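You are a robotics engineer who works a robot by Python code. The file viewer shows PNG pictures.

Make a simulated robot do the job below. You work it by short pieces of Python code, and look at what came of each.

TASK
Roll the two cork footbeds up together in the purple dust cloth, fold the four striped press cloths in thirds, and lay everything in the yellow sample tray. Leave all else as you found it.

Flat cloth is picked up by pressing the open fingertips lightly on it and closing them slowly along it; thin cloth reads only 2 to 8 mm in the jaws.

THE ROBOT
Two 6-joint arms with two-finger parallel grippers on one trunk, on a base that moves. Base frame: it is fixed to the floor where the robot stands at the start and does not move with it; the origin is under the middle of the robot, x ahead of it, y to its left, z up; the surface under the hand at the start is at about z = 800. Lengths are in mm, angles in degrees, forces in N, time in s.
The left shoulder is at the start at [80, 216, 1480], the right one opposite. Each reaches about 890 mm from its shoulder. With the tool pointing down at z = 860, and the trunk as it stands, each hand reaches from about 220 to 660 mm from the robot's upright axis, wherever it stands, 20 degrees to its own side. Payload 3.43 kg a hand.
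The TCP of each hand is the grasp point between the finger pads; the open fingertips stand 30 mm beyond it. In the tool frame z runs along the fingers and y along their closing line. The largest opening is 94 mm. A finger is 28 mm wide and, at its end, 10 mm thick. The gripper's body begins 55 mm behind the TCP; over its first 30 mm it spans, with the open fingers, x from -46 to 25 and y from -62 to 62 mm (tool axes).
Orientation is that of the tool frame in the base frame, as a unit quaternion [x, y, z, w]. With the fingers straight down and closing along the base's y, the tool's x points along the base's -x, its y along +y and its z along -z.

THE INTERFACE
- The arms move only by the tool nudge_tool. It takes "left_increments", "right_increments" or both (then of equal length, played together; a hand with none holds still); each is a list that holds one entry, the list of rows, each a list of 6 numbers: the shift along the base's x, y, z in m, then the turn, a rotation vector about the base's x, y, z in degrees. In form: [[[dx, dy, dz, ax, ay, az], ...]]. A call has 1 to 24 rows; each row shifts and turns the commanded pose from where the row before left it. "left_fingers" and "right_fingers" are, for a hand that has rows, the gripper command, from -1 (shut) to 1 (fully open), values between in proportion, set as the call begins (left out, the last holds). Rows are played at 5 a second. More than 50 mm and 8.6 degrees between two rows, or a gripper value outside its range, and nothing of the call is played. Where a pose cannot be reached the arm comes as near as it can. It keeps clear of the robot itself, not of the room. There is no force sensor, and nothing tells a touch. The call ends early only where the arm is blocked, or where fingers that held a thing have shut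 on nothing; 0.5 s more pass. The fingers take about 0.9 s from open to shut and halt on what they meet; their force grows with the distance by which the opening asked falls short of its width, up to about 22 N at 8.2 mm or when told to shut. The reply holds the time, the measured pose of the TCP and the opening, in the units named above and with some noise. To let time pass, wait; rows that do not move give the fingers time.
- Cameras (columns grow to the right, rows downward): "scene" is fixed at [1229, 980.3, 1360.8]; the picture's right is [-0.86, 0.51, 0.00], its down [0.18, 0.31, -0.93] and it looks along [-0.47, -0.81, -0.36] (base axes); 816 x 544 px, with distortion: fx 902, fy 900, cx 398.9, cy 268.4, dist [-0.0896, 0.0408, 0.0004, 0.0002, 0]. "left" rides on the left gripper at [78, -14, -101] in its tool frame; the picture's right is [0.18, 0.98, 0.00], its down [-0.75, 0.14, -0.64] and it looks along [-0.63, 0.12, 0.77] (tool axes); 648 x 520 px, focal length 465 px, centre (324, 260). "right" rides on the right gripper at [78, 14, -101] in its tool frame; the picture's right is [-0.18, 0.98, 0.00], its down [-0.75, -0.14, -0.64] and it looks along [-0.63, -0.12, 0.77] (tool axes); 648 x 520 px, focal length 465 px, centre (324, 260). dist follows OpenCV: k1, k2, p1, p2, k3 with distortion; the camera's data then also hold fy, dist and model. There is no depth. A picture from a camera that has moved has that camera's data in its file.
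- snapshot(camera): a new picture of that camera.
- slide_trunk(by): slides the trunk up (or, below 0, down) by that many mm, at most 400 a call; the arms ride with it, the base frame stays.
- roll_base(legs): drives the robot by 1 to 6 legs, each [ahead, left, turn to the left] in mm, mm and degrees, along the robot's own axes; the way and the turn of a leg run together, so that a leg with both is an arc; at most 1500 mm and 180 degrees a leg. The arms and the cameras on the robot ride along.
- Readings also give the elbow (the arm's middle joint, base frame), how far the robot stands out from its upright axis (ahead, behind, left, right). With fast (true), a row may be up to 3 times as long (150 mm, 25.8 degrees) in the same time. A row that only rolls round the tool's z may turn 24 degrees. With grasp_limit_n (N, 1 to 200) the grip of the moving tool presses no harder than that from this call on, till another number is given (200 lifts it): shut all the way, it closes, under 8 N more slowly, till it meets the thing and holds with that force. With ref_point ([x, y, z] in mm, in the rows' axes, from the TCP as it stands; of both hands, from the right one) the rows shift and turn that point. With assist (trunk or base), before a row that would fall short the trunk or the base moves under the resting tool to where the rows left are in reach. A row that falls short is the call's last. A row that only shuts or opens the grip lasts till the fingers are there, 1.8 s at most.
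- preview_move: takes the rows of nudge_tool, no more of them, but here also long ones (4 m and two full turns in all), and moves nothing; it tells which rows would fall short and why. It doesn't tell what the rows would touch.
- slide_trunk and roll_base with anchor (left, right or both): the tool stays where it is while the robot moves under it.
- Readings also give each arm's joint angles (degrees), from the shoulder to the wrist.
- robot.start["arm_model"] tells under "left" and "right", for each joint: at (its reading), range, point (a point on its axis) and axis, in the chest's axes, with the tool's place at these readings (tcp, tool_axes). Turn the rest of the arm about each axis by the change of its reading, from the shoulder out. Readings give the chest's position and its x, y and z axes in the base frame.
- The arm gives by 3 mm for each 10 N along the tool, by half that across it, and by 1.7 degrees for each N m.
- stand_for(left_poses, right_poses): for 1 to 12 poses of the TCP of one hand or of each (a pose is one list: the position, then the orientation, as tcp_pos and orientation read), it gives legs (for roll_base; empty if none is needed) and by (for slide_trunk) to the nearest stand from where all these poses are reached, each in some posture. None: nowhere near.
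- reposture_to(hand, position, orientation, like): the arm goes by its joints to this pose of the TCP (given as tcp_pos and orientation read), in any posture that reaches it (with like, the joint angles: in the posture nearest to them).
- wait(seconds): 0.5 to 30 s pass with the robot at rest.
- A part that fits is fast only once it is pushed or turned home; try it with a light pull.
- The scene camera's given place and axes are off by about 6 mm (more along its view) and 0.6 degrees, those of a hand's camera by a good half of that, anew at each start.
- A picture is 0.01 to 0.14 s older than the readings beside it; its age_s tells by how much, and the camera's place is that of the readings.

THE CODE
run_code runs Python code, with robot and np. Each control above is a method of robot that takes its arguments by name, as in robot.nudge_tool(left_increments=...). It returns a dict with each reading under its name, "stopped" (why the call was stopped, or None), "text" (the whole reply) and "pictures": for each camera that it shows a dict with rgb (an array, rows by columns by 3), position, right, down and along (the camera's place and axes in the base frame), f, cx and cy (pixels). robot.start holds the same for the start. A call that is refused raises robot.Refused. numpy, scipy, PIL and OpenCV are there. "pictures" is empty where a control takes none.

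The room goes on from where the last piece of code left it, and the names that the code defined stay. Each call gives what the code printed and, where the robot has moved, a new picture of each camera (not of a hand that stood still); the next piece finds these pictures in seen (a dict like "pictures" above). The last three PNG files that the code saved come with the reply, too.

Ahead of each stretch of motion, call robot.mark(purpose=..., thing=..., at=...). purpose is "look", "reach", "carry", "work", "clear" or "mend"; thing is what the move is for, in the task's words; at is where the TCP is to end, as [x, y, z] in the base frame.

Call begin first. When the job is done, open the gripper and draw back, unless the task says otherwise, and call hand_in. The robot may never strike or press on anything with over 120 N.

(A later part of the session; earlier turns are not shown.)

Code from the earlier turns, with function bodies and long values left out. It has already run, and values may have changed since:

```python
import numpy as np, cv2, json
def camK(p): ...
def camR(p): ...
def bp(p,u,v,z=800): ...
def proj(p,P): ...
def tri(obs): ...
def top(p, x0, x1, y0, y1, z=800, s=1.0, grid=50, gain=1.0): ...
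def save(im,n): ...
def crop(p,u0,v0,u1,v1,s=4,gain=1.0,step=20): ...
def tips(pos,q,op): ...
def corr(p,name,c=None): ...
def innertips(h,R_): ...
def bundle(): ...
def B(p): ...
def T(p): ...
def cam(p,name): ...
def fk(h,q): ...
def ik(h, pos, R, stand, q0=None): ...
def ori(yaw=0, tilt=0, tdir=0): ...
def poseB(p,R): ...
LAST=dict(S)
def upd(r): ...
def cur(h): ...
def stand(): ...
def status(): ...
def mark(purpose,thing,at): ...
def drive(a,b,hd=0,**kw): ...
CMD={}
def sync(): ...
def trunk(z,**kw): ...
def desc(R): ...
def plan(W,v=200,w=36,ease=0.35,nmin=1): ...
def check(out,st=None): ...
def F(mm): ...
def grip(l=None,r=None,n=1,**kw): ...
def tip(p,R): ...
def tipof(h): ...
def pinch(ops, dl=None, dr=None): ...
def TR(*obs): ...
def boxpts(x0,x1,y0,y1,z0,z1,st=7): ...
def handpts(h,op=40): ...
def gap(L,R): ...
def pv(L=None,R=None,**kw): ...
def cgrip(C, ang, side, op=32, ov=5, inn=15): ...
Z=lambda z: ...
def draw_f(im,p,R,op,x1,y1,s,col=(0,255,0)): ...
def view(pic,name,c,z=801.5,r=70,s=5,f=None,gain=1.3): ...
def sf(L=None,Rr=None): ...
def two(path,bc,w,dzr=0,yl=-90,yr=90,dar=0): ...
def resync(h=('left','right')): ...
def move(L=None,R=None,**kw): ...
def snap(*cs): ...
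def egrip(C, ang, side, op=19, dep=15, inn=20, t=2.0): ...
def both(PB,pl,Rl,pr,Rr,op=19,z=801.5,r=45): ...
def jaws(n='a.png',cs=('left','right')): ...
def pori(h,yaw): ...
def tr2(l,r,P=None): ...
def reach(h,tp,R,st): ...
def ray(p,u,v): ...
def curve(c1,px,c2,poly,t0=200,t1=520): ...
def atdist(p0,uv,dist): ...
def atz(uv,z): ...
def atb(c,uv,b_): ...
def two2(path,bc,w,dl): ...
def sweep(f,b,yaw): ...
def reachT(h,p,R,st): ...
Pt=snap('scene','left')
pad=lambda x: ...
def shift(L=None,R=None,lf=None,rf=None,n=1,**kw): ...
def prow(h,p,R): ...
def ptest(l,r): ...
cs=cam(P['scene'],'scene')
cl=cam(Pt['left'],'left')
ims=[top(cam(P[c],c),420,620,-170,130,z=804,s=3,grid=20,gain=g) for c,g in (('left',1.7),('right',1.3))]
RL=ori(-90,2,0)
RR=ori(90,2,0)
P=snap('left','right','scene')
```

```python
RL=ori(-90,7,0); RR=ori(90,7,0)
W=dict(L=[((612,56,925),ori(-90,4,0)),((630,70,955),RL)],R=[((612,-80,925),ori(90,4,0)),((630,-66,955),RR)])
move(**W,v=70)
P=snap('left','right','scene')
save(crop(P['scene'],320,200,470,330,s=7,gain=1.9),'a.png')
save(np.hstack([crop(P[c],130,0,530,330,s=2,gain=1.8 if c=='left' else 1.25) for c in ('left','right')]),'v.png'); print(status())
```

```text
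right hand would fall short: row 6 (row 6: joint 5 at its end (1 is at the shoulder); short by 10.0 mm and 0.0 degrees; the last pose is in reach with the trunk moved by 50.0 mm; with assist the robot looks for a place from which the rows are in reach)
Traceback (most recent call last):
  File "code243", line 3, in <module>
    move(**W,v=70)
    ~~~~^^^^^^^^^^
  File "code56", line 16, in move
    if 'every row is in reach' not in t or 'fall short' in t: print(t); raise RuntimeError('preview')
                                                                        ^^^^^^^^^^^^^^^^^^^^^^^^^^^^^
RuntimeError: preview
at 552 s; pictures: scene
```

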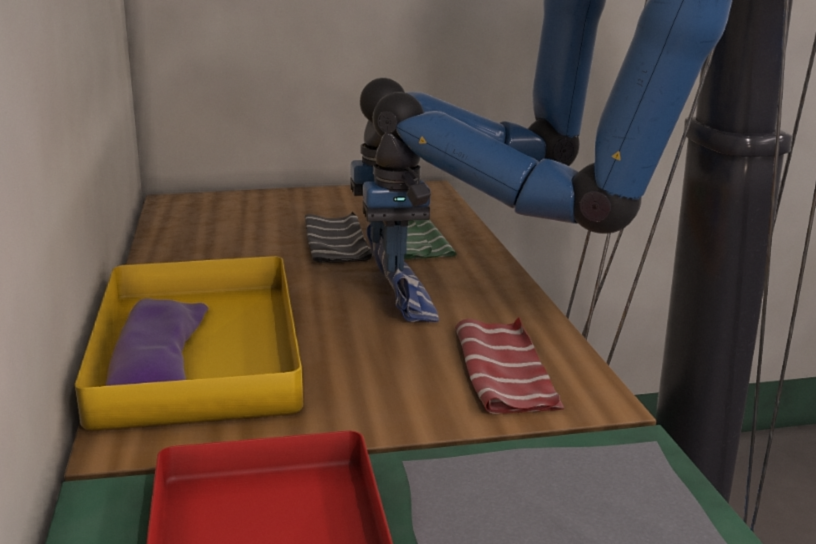

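```python
st=stand()
def minlean(h,tp,st,lim=-112,rng=range(0,40,1)):
    for t in rng:
        p,R=tip(np.array(tp,float),ori(-90 if h=='left' else 90,t,0))
        e,q=reachT(h,p,R,st)[:2]
        if e<0.6 and q[4]>lim: return t,q
    return None
for a_,bc,z_ in ((615,-10,895),(640,10,925),(690,70,965),(760,130,975),(808,140,975),(808,140,905),(845,140,860),(875,140,815),(862,140,806),(880,140,806)):
    print((a_,bc,z_),minlean('left',(a_,bc+68,z_),st),minlean('right',(a_,bc-68,z_),st))
```

```text
(615, -10, 895) (5, [-36, 10, 105, -3, -111, -55]) (7, [-10, -2, 120, -1, -111, -80])
(640, 10, 925) (11, [-34, 10, 111, -7, -111, -59]) (12, [-13, 1, 122, -3, -111, -78])
(690, 70, 965) (17, [-24, 12, 115, -7, -111, -69]) (17, [-21, 10, 117, -7, -111, -72])
(760, 130, 975) (14, [-13, 21, 104, -3, -111, -79]) (12, [-24, 26, 96, -5, -111, -68])
(808, 140, 975) (8, [-10, 31, 88, -1, -111, -81]) (1, [-21, 41, 72, 0, -111, -69])
(808, 140, 905) (0, [-10, 33, 72, 0, -105, -81]) (0, [-21, 39, 62, 0, -101, -69])
(845, 140, 860) (0, [-9, 41, 51, 0, -91, -81]) (0, [-20, 49, 34, 0, -84, -70])
(875, 140, 815) (3, [-9, 52, 20, 0, -69, -81]) (10, [-20, 55, 12, -4, -59, -68])
(862, 140, 806) (1, [-9, 51, 20, 0, -70, -81]) (8, [-20, 55, 12, -3, -60, -68])
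(880, 140, 806) (5, [-9, 55, 12, -1, -62, -81]) (13, [-20, 54, 12, -6, -55, -67])
at 552 s; pictures: none, as the robot has not moved
```

```python
HW=68.3
def both2(path,hw=None,dl=(0,0,0),dr=(0,0,0)):
    hw=HW if hw is None else hw
    return dict(L=[tip(np.array([a,b+hw,z])+dl,ori(-90,t,0)) for a,b,z,t in path],R=[tip(np.array([a,b-hw,z])+dr,ori(90,t,0)) for a,b,z,t in path])
move(**both2([(616,-12,895,8),(640,6,925,13)]),v=70)
P=snap('left','right','scene')
save(crop(P['scene'],320,200,470,330,s=7,gain=1.9),'a.png')
save(np.hstack([crop(P[c],130,0,530,330,s=2,gain=1.8 if c=='left' else 1.25) for c in ('left','right')]),'v.png'); print(status())
```

```text
left at [634.   73.7 953.7] err [ 0.8 -0.6 -0.5] (-90.0, 13.2, -1) open 2.2
right at [633.7 -63.2 953.6] err [ 0.4 -0.9 -0.6] (90.1, 13.1, 0) open 2.9
left [634.   73.7 953.7] (-90.0, 13.2, -1) open 2.2 q [-34.9, 9.1, 0.0, 111.5, -7.8, -109.5, -58.4]
right [633.7 -63.2 953.6] (90.1, 13.1, 0) open 2.9 q [-12.9, 0.1, 0.0, 122.6, -3.1, -109.9, -78.7]
stand [ 190.8   80.4    0.2 1375.5] clock 553.3
None
at 554 s; pictures: scene, right, left, a.png, v.png
```

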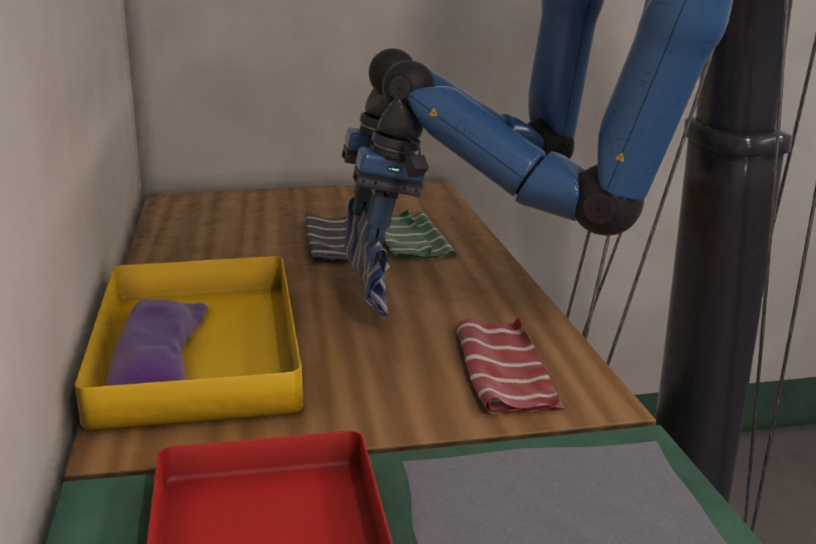

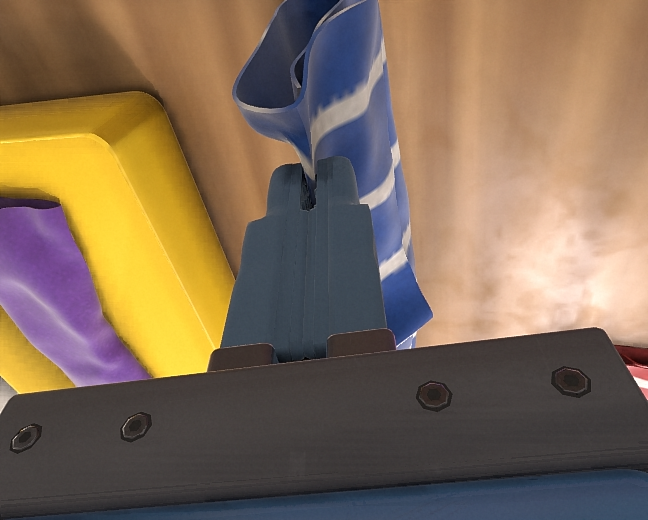

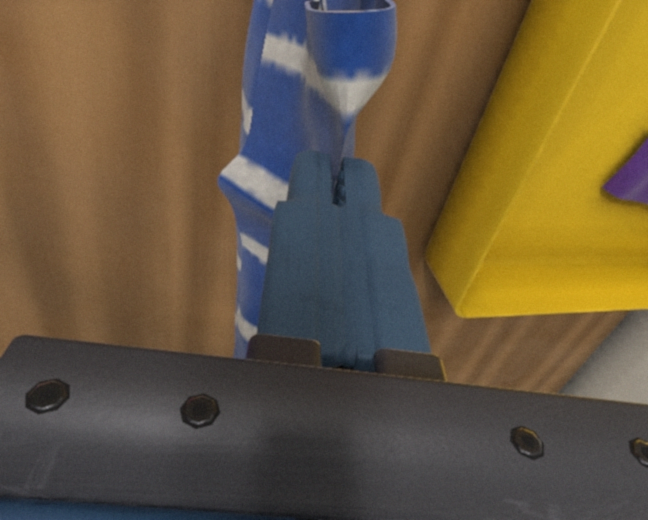

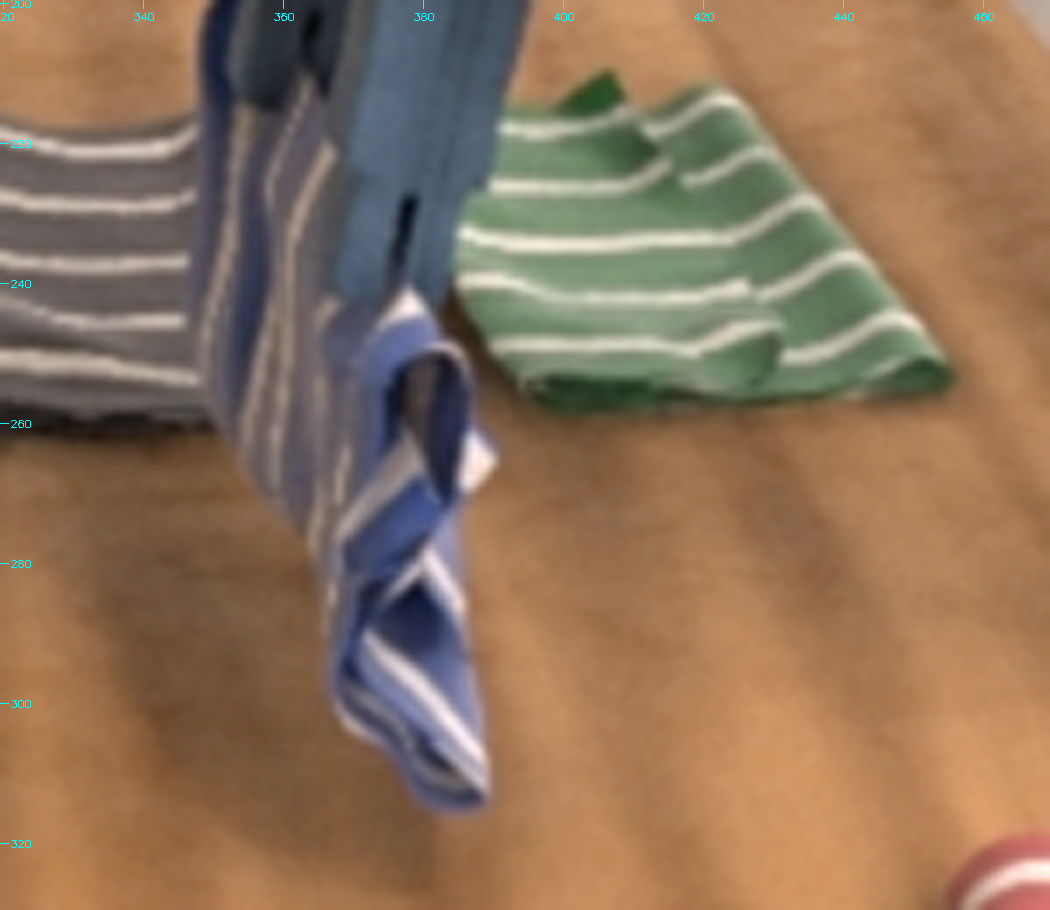

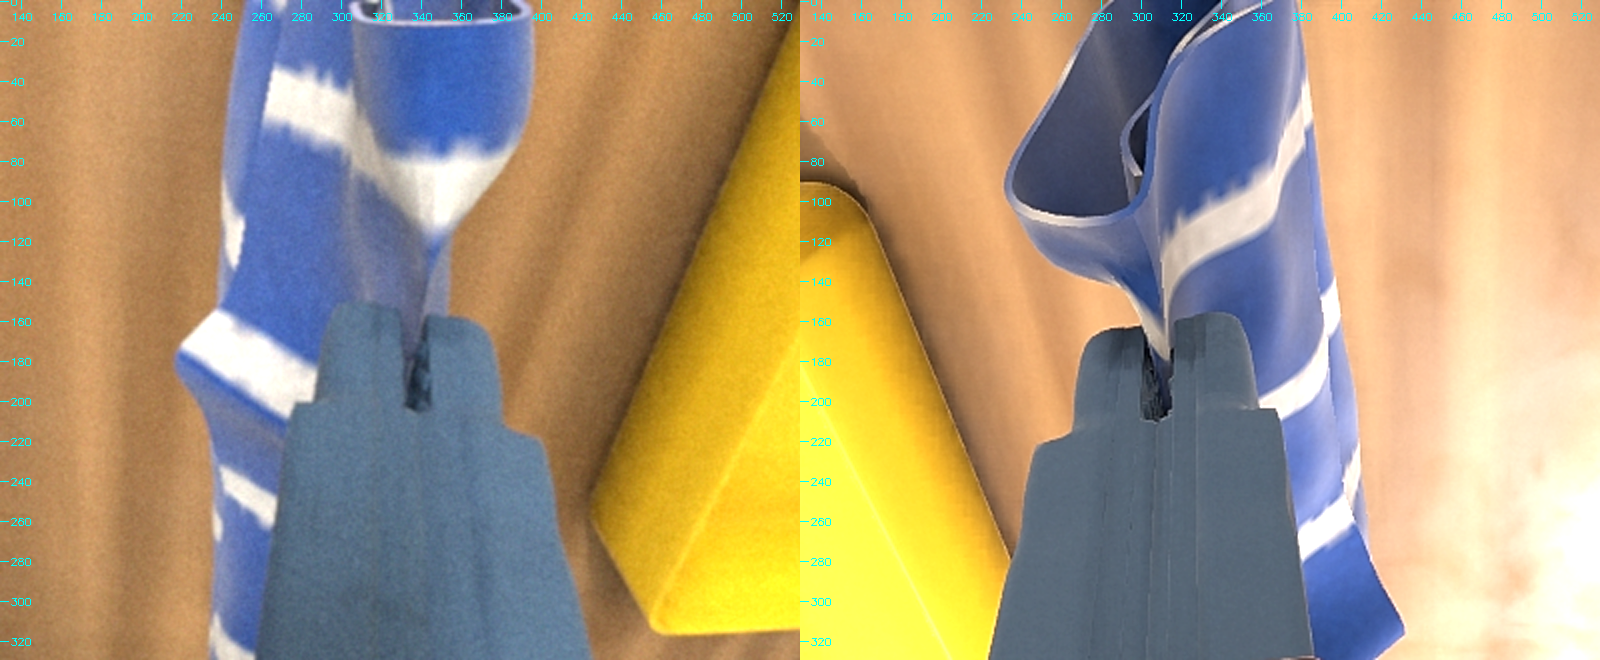

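```python
cs=cam(P['scene'],'scene'); low=atb(cs,(384,315),125); print('lowest',low)
zt=925+(872-low[2]); print(zt); assert 955<zt<1000
W=both2([(680,55,zt-8,18.5),(745,118,zt,17),(806,145,zt,10)])
move(**W,v=[110,120,90])
P=snap('left','right','scene')
save(crop(P['scene'],150,170,400,400,s=4,gain=1.6),'a.png'); print(status())
```

```text
lowest [632.65479667 125.         825.08880556]
971.9111944405458
left at [ 801.5  213.1 1001. ] err [ 0.7 -0.2 -0.5] (-90.0, 10.2, -1) open 2.2
right at [ 801.7   75.8 1000.5] err [ 0.9 -0.9 -1. ] (89.9, 9.9, 0) open 2.9
left [ 801.5  213.1 1001. ] (-90.0, 10.2, -1) open 2.2 q [-9.4, 28.9, 0.0, 91.1, -1.7, -110.0, -81.3]
right [ 801.7   75.8 1000.5] (89.9, 9.9, 0) open 2.9 q [-23.1, 34.7, 0.0, 81.0, -4.0, -106.4, -68.3]
stand [ 190.8   80.5    0.2 1375.5] clock 557.5
None
at 558 s; pictures: scene, right, left, a.png
```

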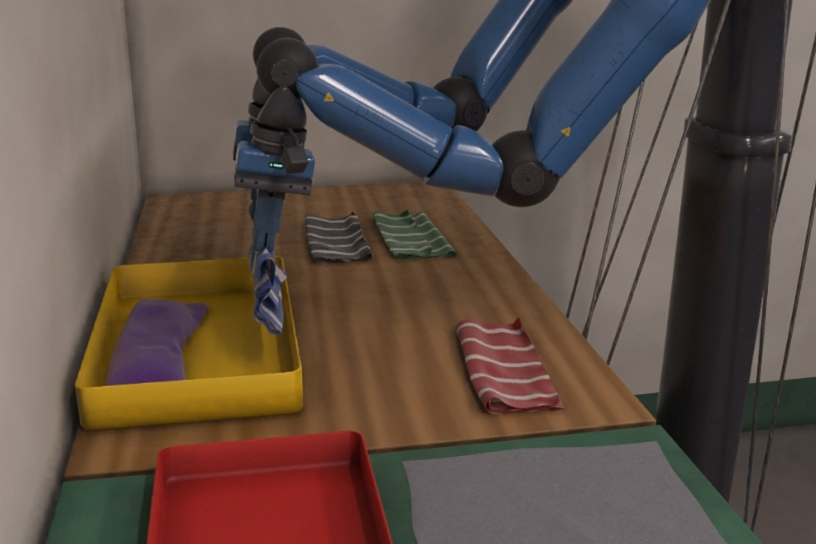

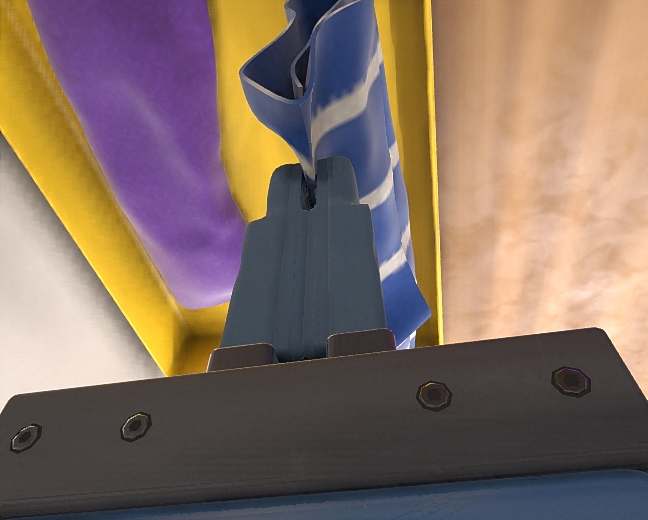

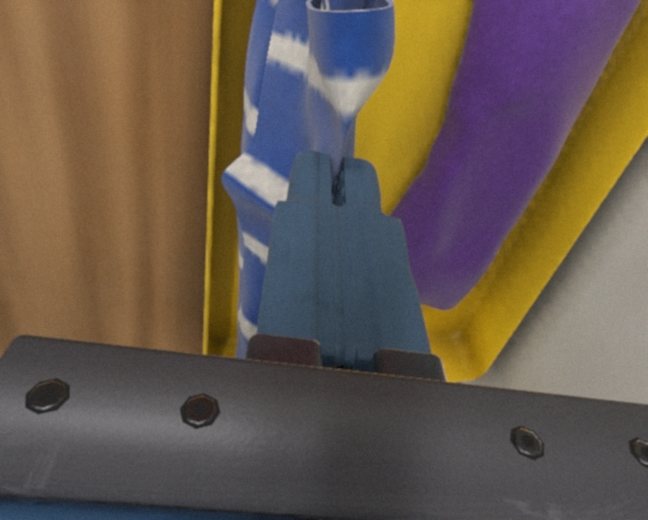

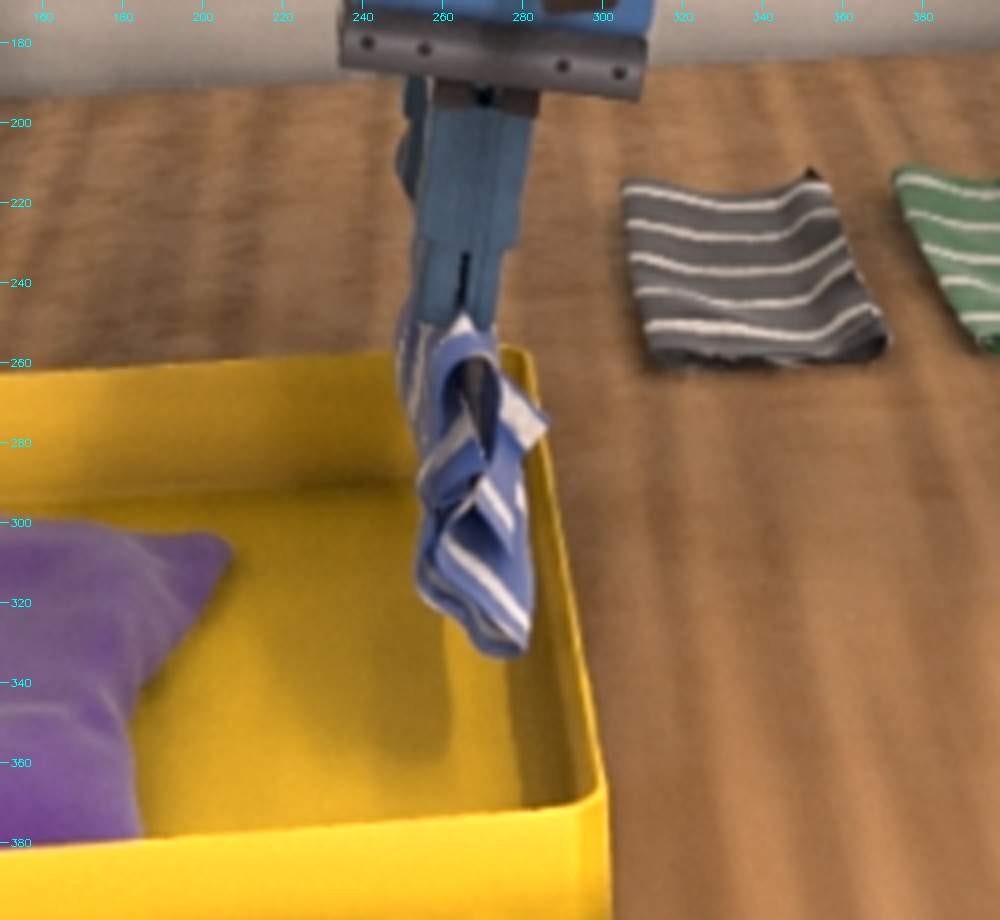

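```python
trunk(1308)
W=both2([(822,145,889,7),(850,145,860,4),(872,145,830,1)])
move(**W,v=[60,70,55])
P=snap('left','right','scene')
save(crop(P['scene'],150,220,330,400,s=5.5,gain=1.7),'a.png')
ims=[top(cam(P[c],c),760,960,0,300,z=806,s=3,grid=20,gain=g) for c,g in (('left',1.7),('right',1.3))]
save(np.vstack(ims[:2]),'v.png'); print(status())
```

```text
left at [871.4 213.3 859. ] err [-0.1 -0.  -1. ] (-90.2, 1.0, 19) open 2.2
right at [871.6  76.9 859.5] err [ 0.1  0.2 -0.5] (89.8, 1.3, 3) open 2.9
left [871.4 213.3 859. ] (-90.2, 1.0, 19) open 2.2 q [-7.9, 45.3, 0.0, 48.6, -0.4, -93.0, -82.1]
right [871.6  76.9 859.5] (89.8, 1.3, 3) open 2.9 q [-19.6, 56.2, 0.0, 27.2, -0.3, -82.2, -70.3]
stand [ 190.8   80.5    0.2 1308.5] clock 562.0
None
at 562 s; pictures: scene, right, left, a.png, v.png
```

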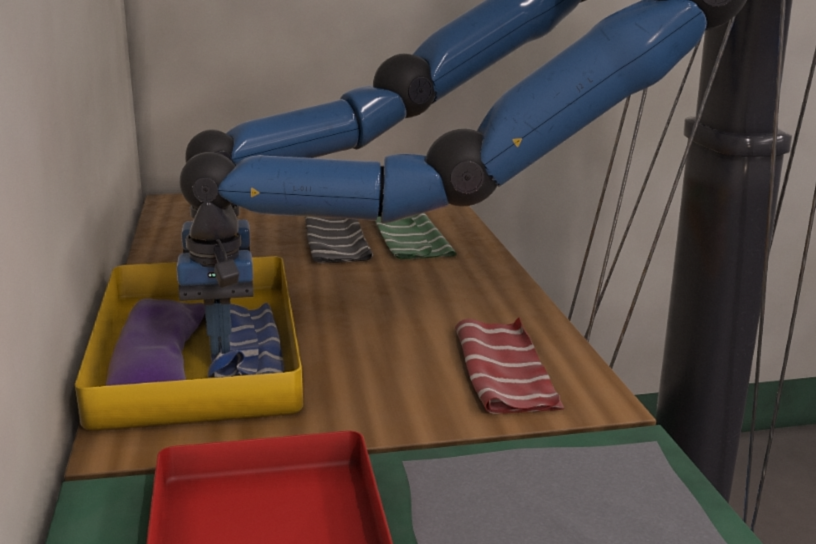

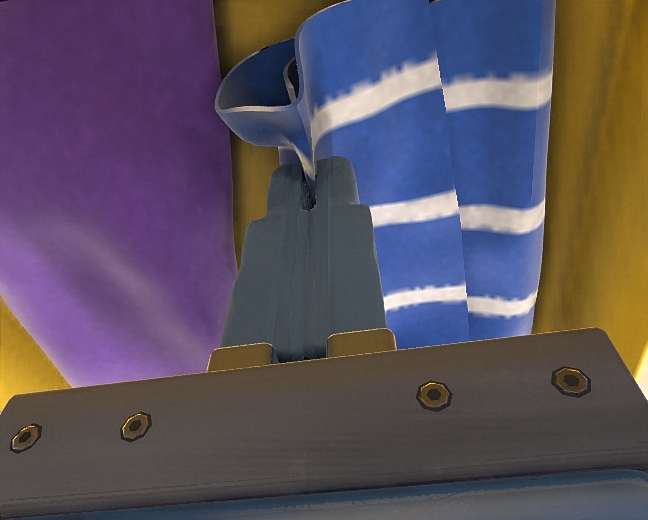

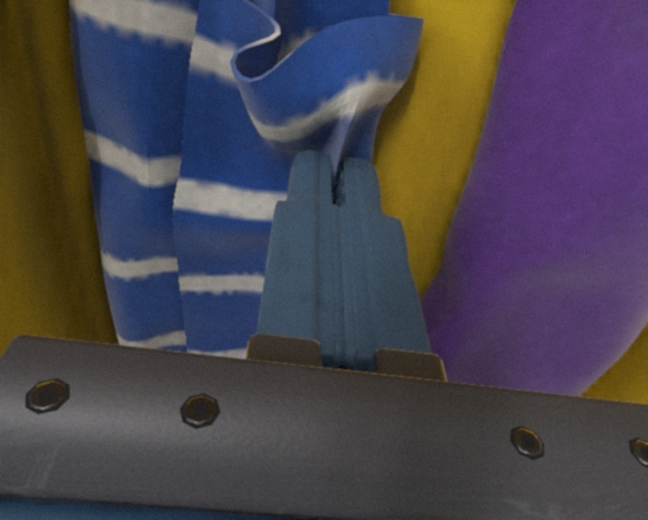

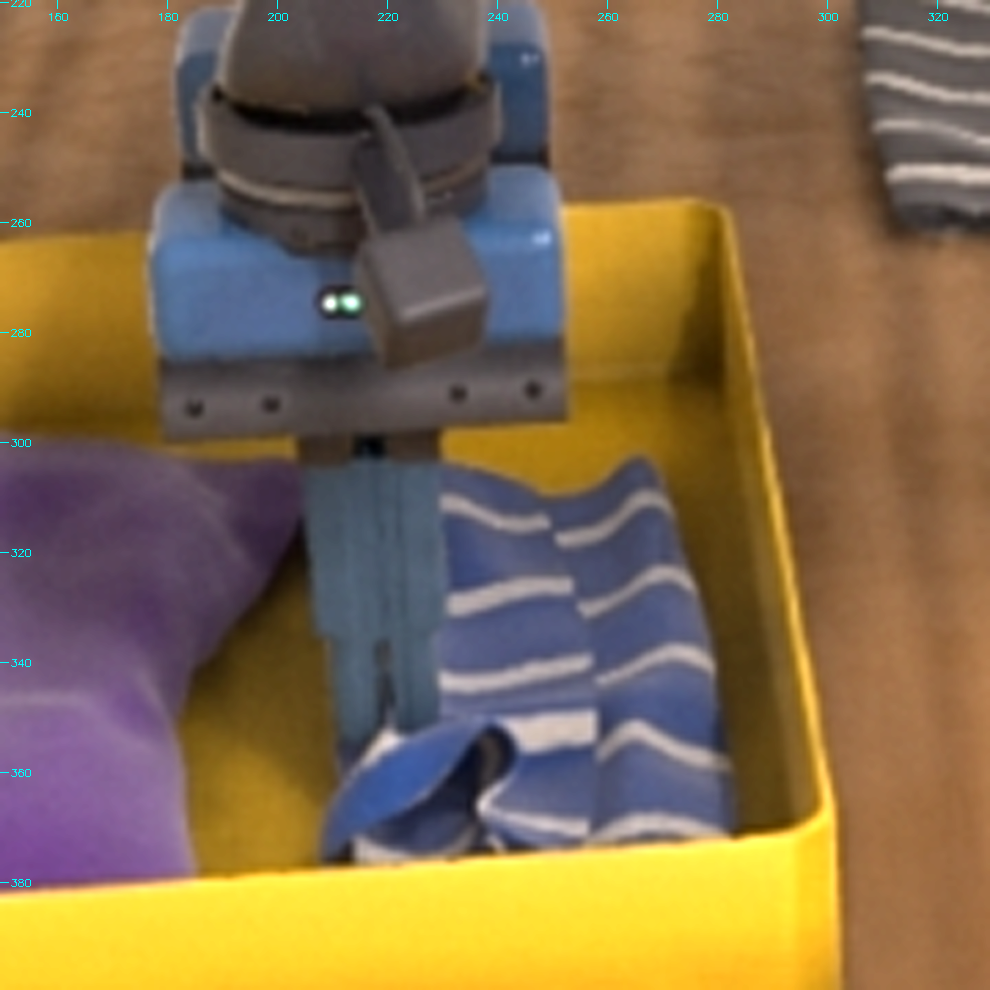

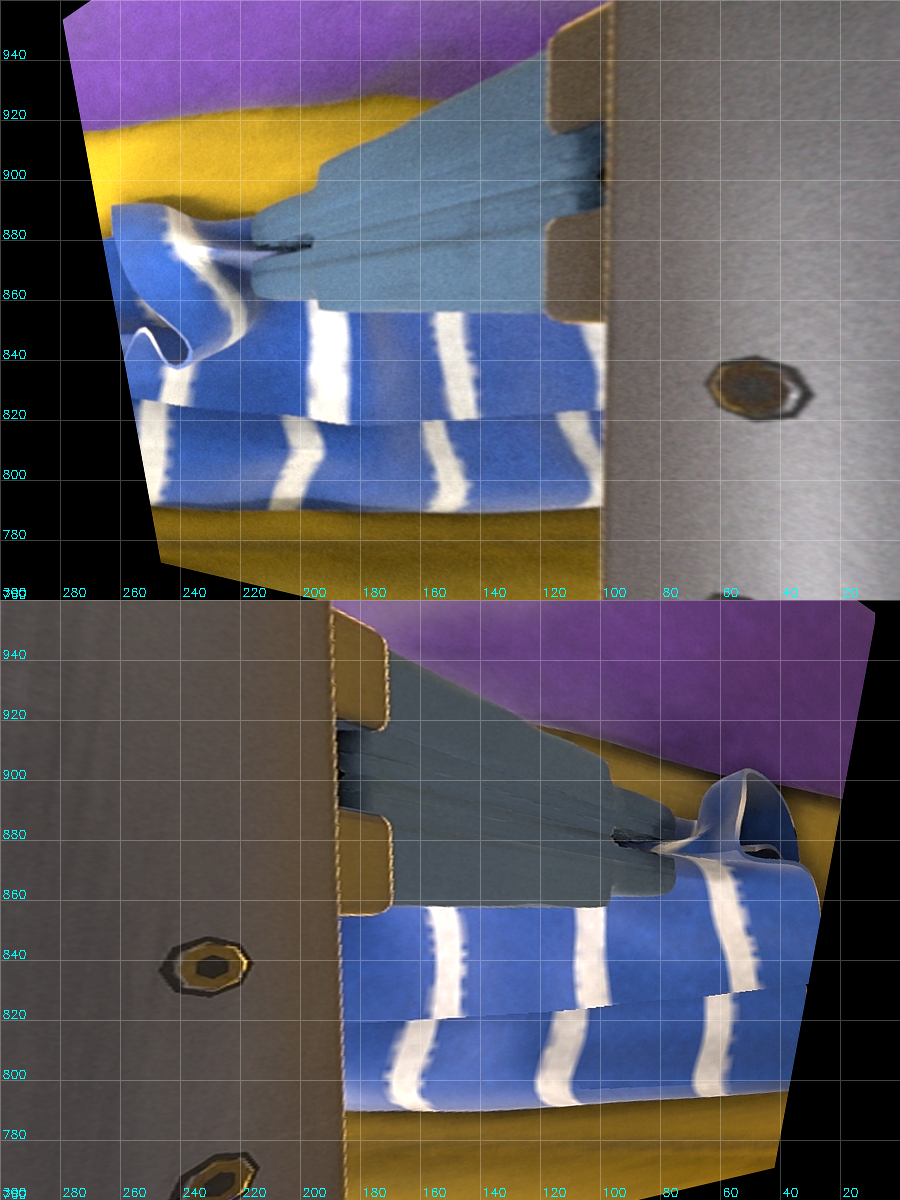

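```python
W=dict(L=[tip([866,213.5,816],ori(-90,0.5,180)),tip([859,214,804.0],ori(-90,1.5,180))],R=[tip([866,76.5,816],ori(90,0.5,180)),tip([859,76,804.0],ori(90,1.5,180))])
move(**W,v=[45,35])
mark('clear','blue press cloth',(850,145,930))
e=np.array([1.,0,0])
shift(L=e*7,R=e*7,lf=F(17),rf=F(17),n=2)
shift(L=e*6,R=e*6,lf=F(29),rf=F(29),n=2)
shift(L=e*6,R=e*6,lf=F(41),rf=F(41),n=2)
P=snap('left','right','scene')
save(crop(P['scene'],150,220,330,400,s=5.5,gain=1.7),'a.png'); print(status())
```

```text
left at [860.8 214.  838.5] err [1.  0.  4.5] (-90.0, 0.8, -159) open 2.2
right at [862.9  77.1 843.4] err [3.1 1.1 9.4] (90.4, 0.5, 159) open 3.2
NOTE right off by [3.1 1.1 9.4] clock: 563.4
left_tcp_pos: [882.4, -90.2, 838.5]
left_orientation: [0.818, 0.575, -0.006, -0.004]
left_opening: 2.2
left_joint angles: [-7.7, 44.9, 0.0, 45.3, 0.4, -91.0, -82.3]
left_elbow: [605.0, 56.0, 1079.0]
right_tcp_pos: [838.0, -219.8, 843.4]
right_orientation: [-0.578, 0.816, 0.004, -0.001]

['right hand out of reach, approached as far as the arm can: row 1 (row 1: the arm is stretched; short by 3.0 mm and 0.0 degrees)'] None
Traceback (most recent call last):
  File "code248", line 5, in <module>
    shift(L=e*7,R=e*7,lf=F(17),rf=F(17),n=2)
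    ~~~~~^^^^^^^^^^^^^^^^^^^^^^^^^^^^^^^^^^^
  File "code224", line 5, in shift
    print([l for l in r['text'].split('\n') if 'reach' in l], r['stopped']); sync(); raise RuntimeError('short')
                                                                                     ^^^^^^^^^^^^^^^^^^^^^^^^^^^
RuntimeError: short
at 564 s; pictures: scene, right, left
```

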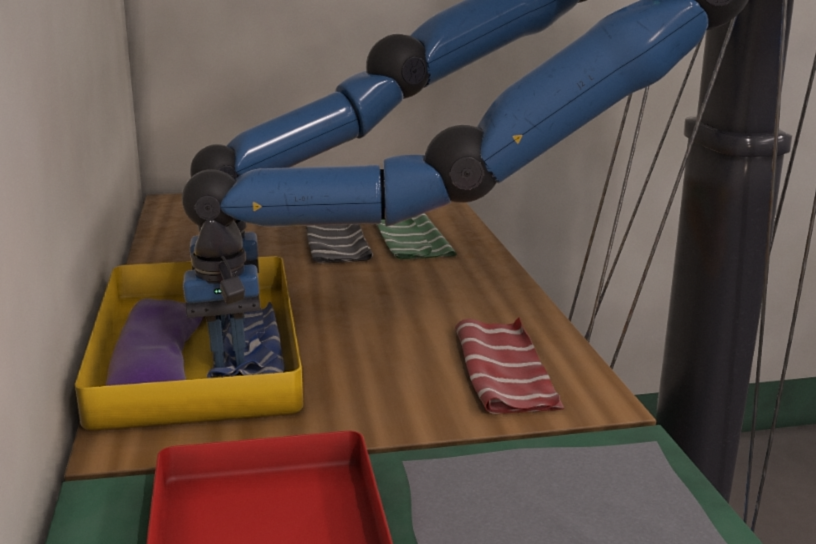

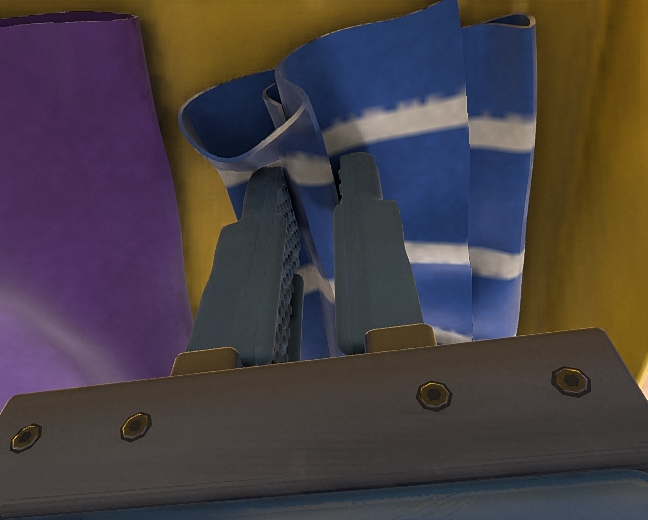

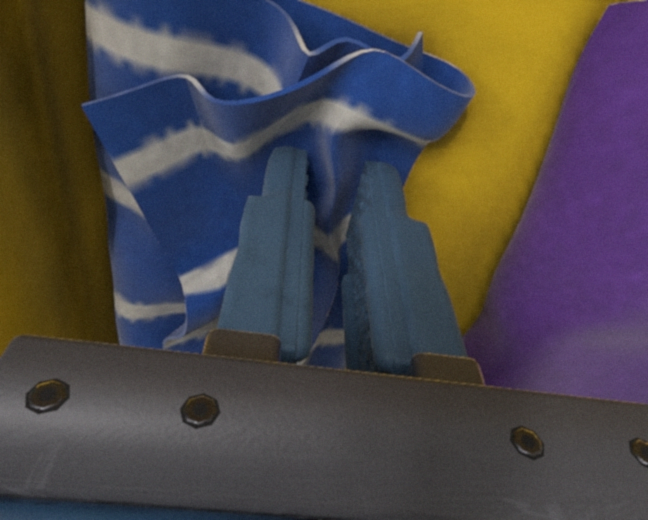

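```python
print(status())
P=snap('left','right','scene')
save(crop(P['scene'],170,280,310,390,s=7.5,gain=1.9),'a.png')
ims=[top(cam(P[c],c),760,960,0,300,z=808,s=3,grid=20,gain=g) for c,g in (('left',1.9),('right',1.7))]
save(np.vstack(ims[:2]),'v.png')
```

```text
left [861.1 214.8 837.4] (-90.0, 1.6, 175) open 16.2 q [-7.7, 46.0, 0.0, 42.9, 0.2, -90.7, -82.2]
right [857.8  74.9 837.8] (89.8, 1.2, 179) open 17.3 q [-19.6, 61.3, 0.0, 12.2, 0.4, -74.7, -70.5]
stand [ 188.4   80.5    0.2 1309.1] clock 564.5
None
at 564 s; pictures: a.png, v.png
```

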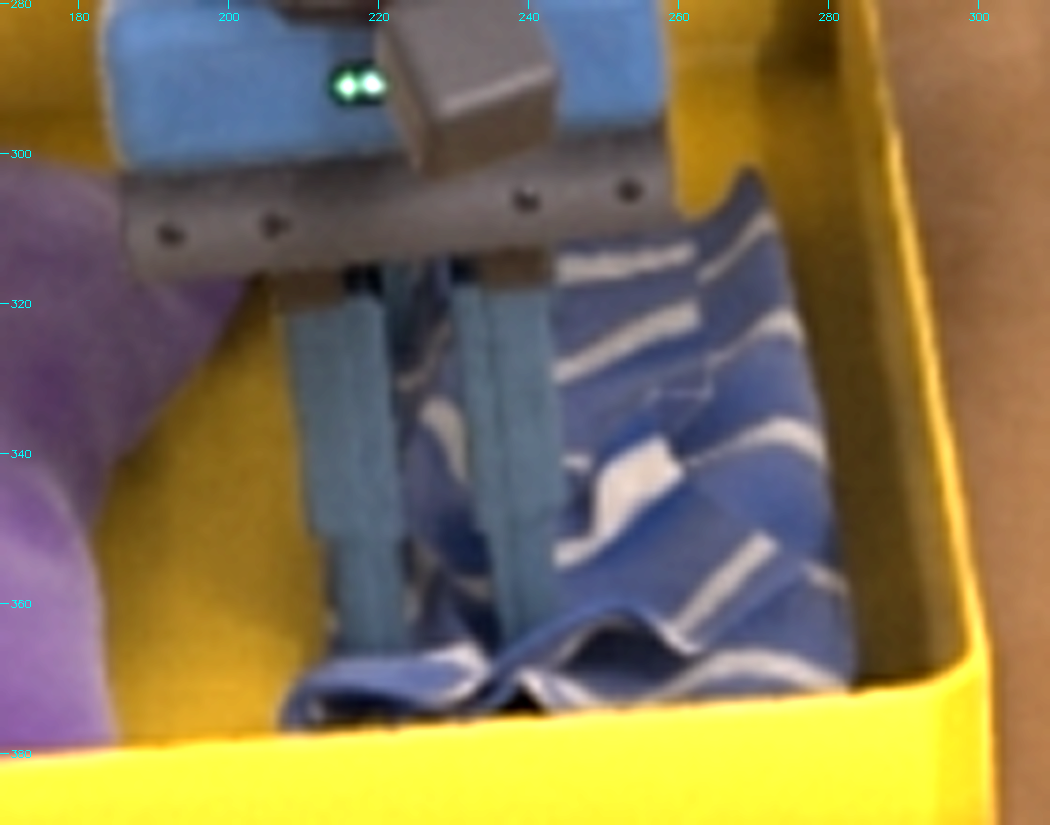

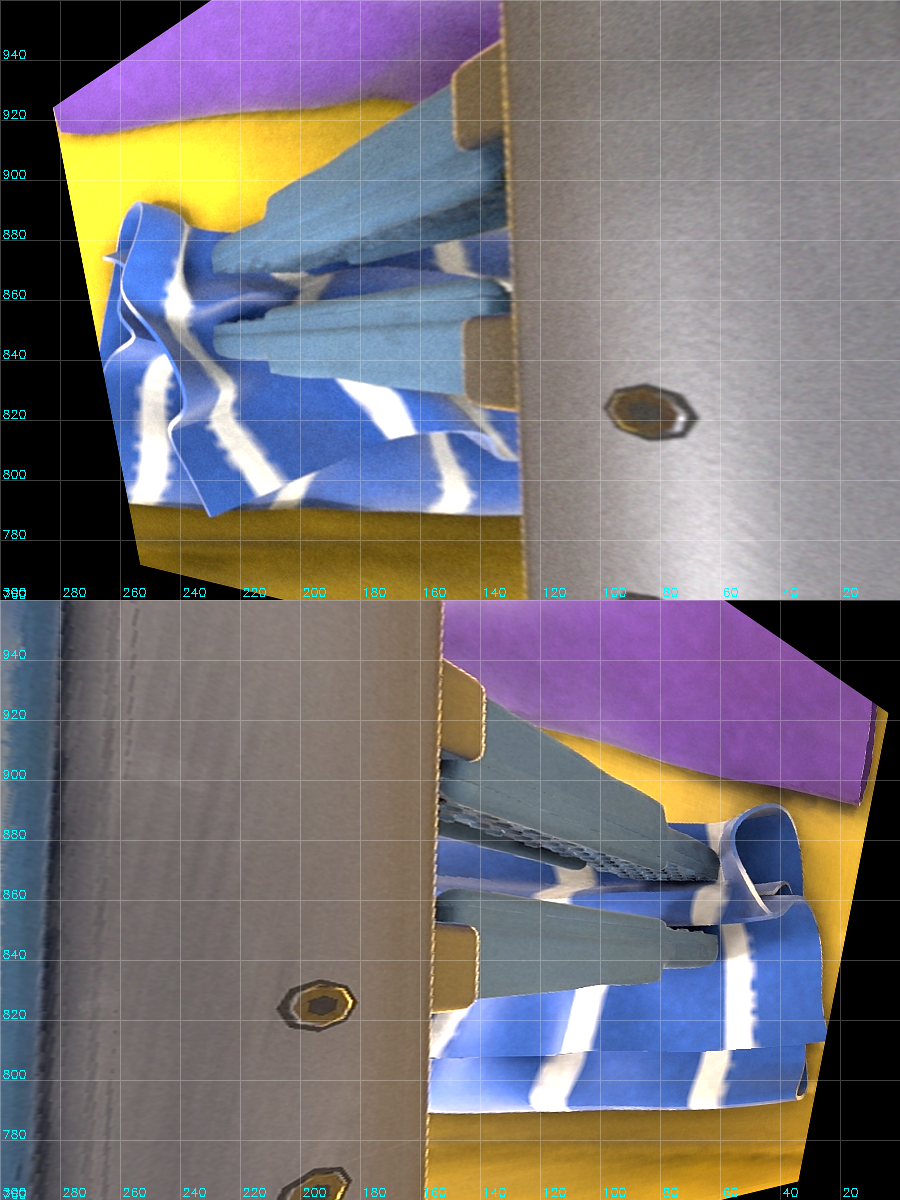

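```python
shift(L=[1,0,1.2],R=[-0.5,0,1.2],lf=F(30),rf=F(30),n=2)
shift(L=[2,0,0],R=[0,0,0],lf=F(44),rf=F(43),n=2)
P=snap('left','right'); i0=np.hstack([P['left']['rgb'],P['right']['rgb']])
pl,pr=CMD['left'][0].copy(),CMD['right'][0].copy()
move(L=[(pl+[0,0,25],None),(pl+[-15,0,70],ori(-90,2,0))],R=[(pr+[0,0,25],None),(pr+[-15,0,70],ori(90,2,0))],v=[60,110])
sync()
P=snap('left','right','scene')
save(crop(P['scene'],170,280,310,390,s=7.5,gain=1.9),'a.png')
ims=[top(cam(P[c],c),760,960,0,300,z=808,s=3,grid=20,gain=g) for c,g in (('left',1.9),('right',1.7))]
save(np.vstack(ims[:2]),'v.png')
```

```text
left at [851.6 214.2 904.7] err [ 2.4 -0.6 -3.9] (-89.9, 2.0, 0) open 43.9
right at [843.8  74.5 907.4] err [ 1.5 -0.4 -1.6] (90.3, 1.7, -3) open 43.2
at 569 s; pictures: scene, right, left, a.png, v.png
```

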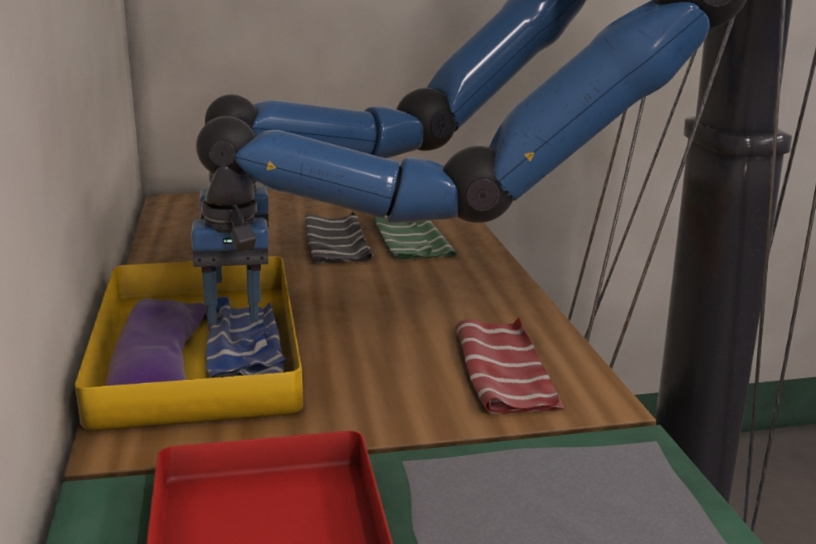

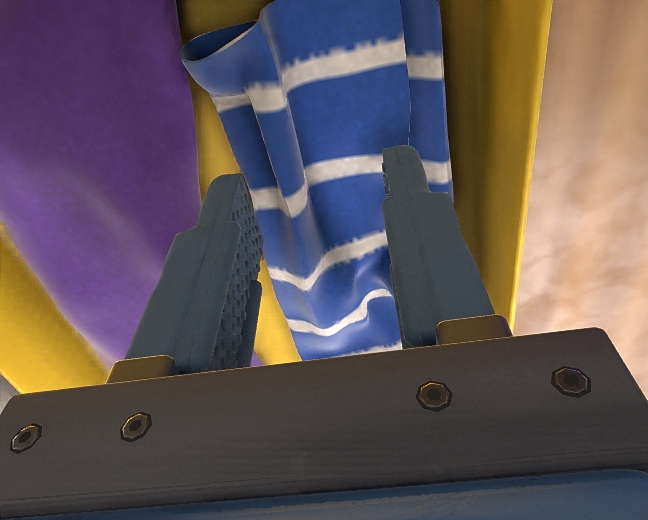

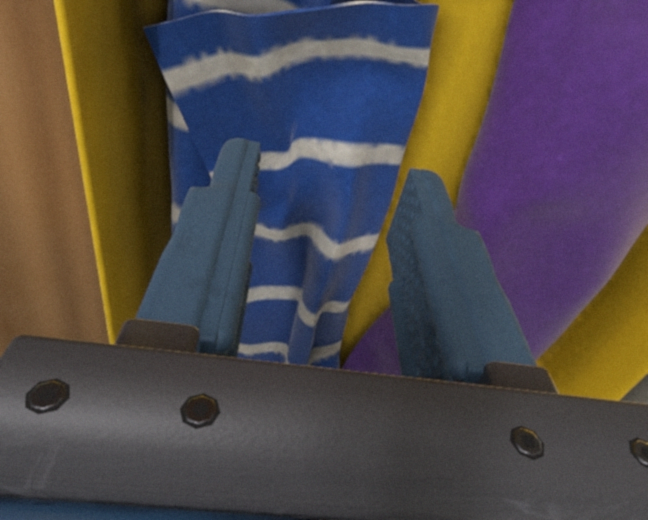

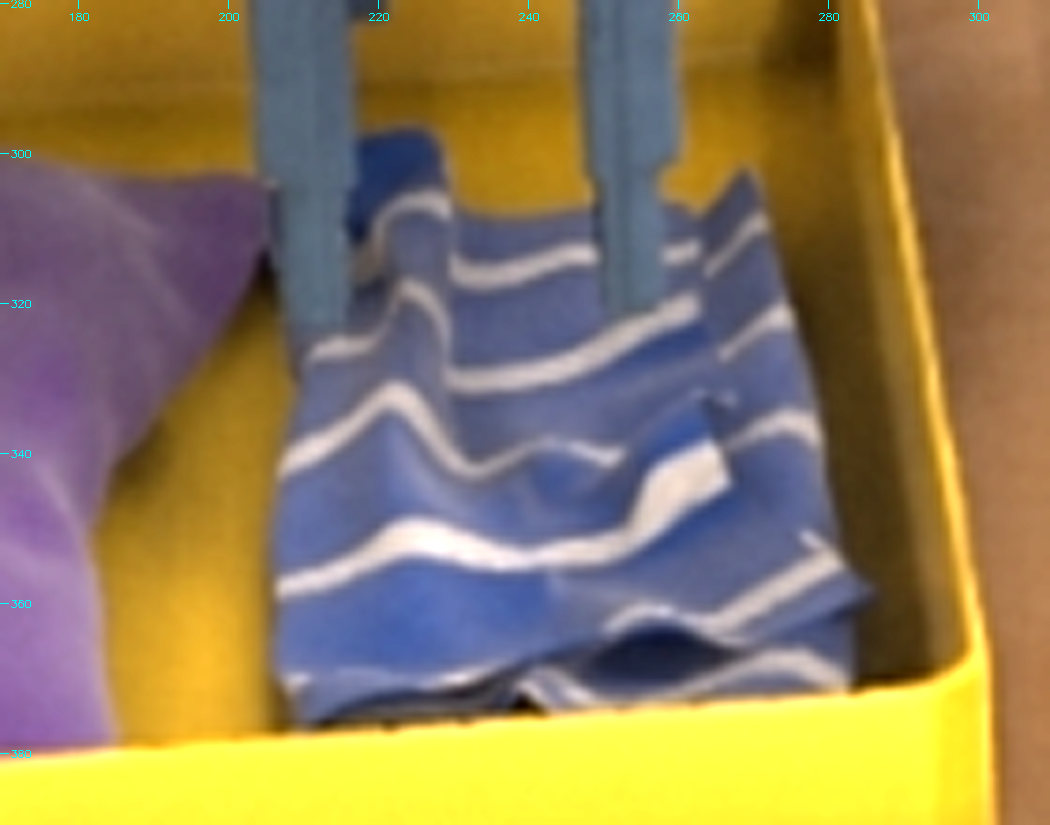

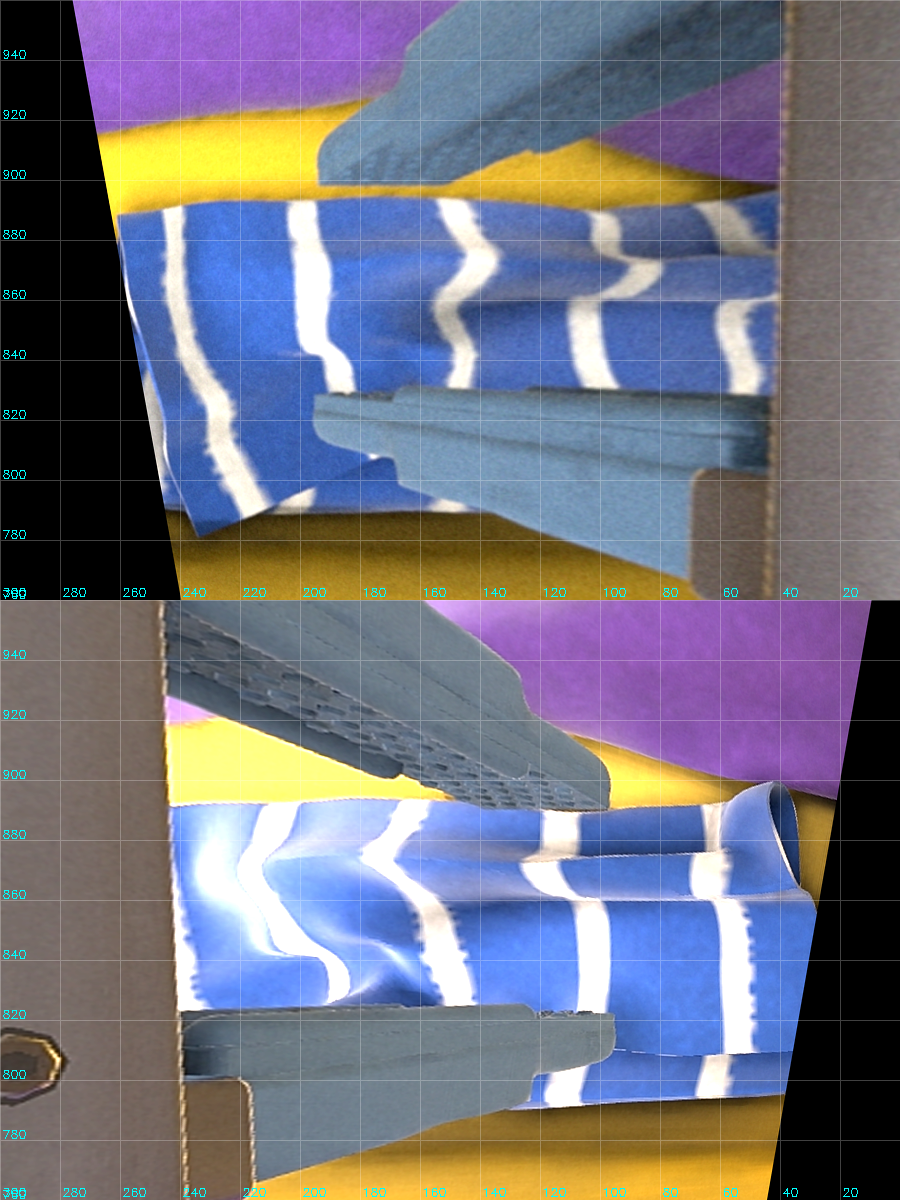

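```python
mark('work','blue press cloth',(868,75,835))
trunk(1280)
RL=ori(-90,4,0); RR=ori(90,0.8,180)
move(L=[((838,220,868),RL),((836,222,852),RL)],R=[((864,75,872),RR),((868,75,858),RR)],rf=F(24),v=50,nmin=4)
P=snap('right'); i0=view(P,'right',(860,80),z=815,r=60,s=5,f=(cur('right')[0],cur('right')[1],LAST['right_opening']),gain=1.7)
save(i0,'v.png')
```

```text
left at [836.6 221.8 850.8] err [ 0.6 -0.2 -1.2] (-89.9, 3.8, 4) open 43.9
right at [868.4  74.8 857.4] err [ 0.4 -0.2 -0.6] (89.8, 0.7, -177) open 24.1
at 572 s; pictures: scene, right, left, v.png
```

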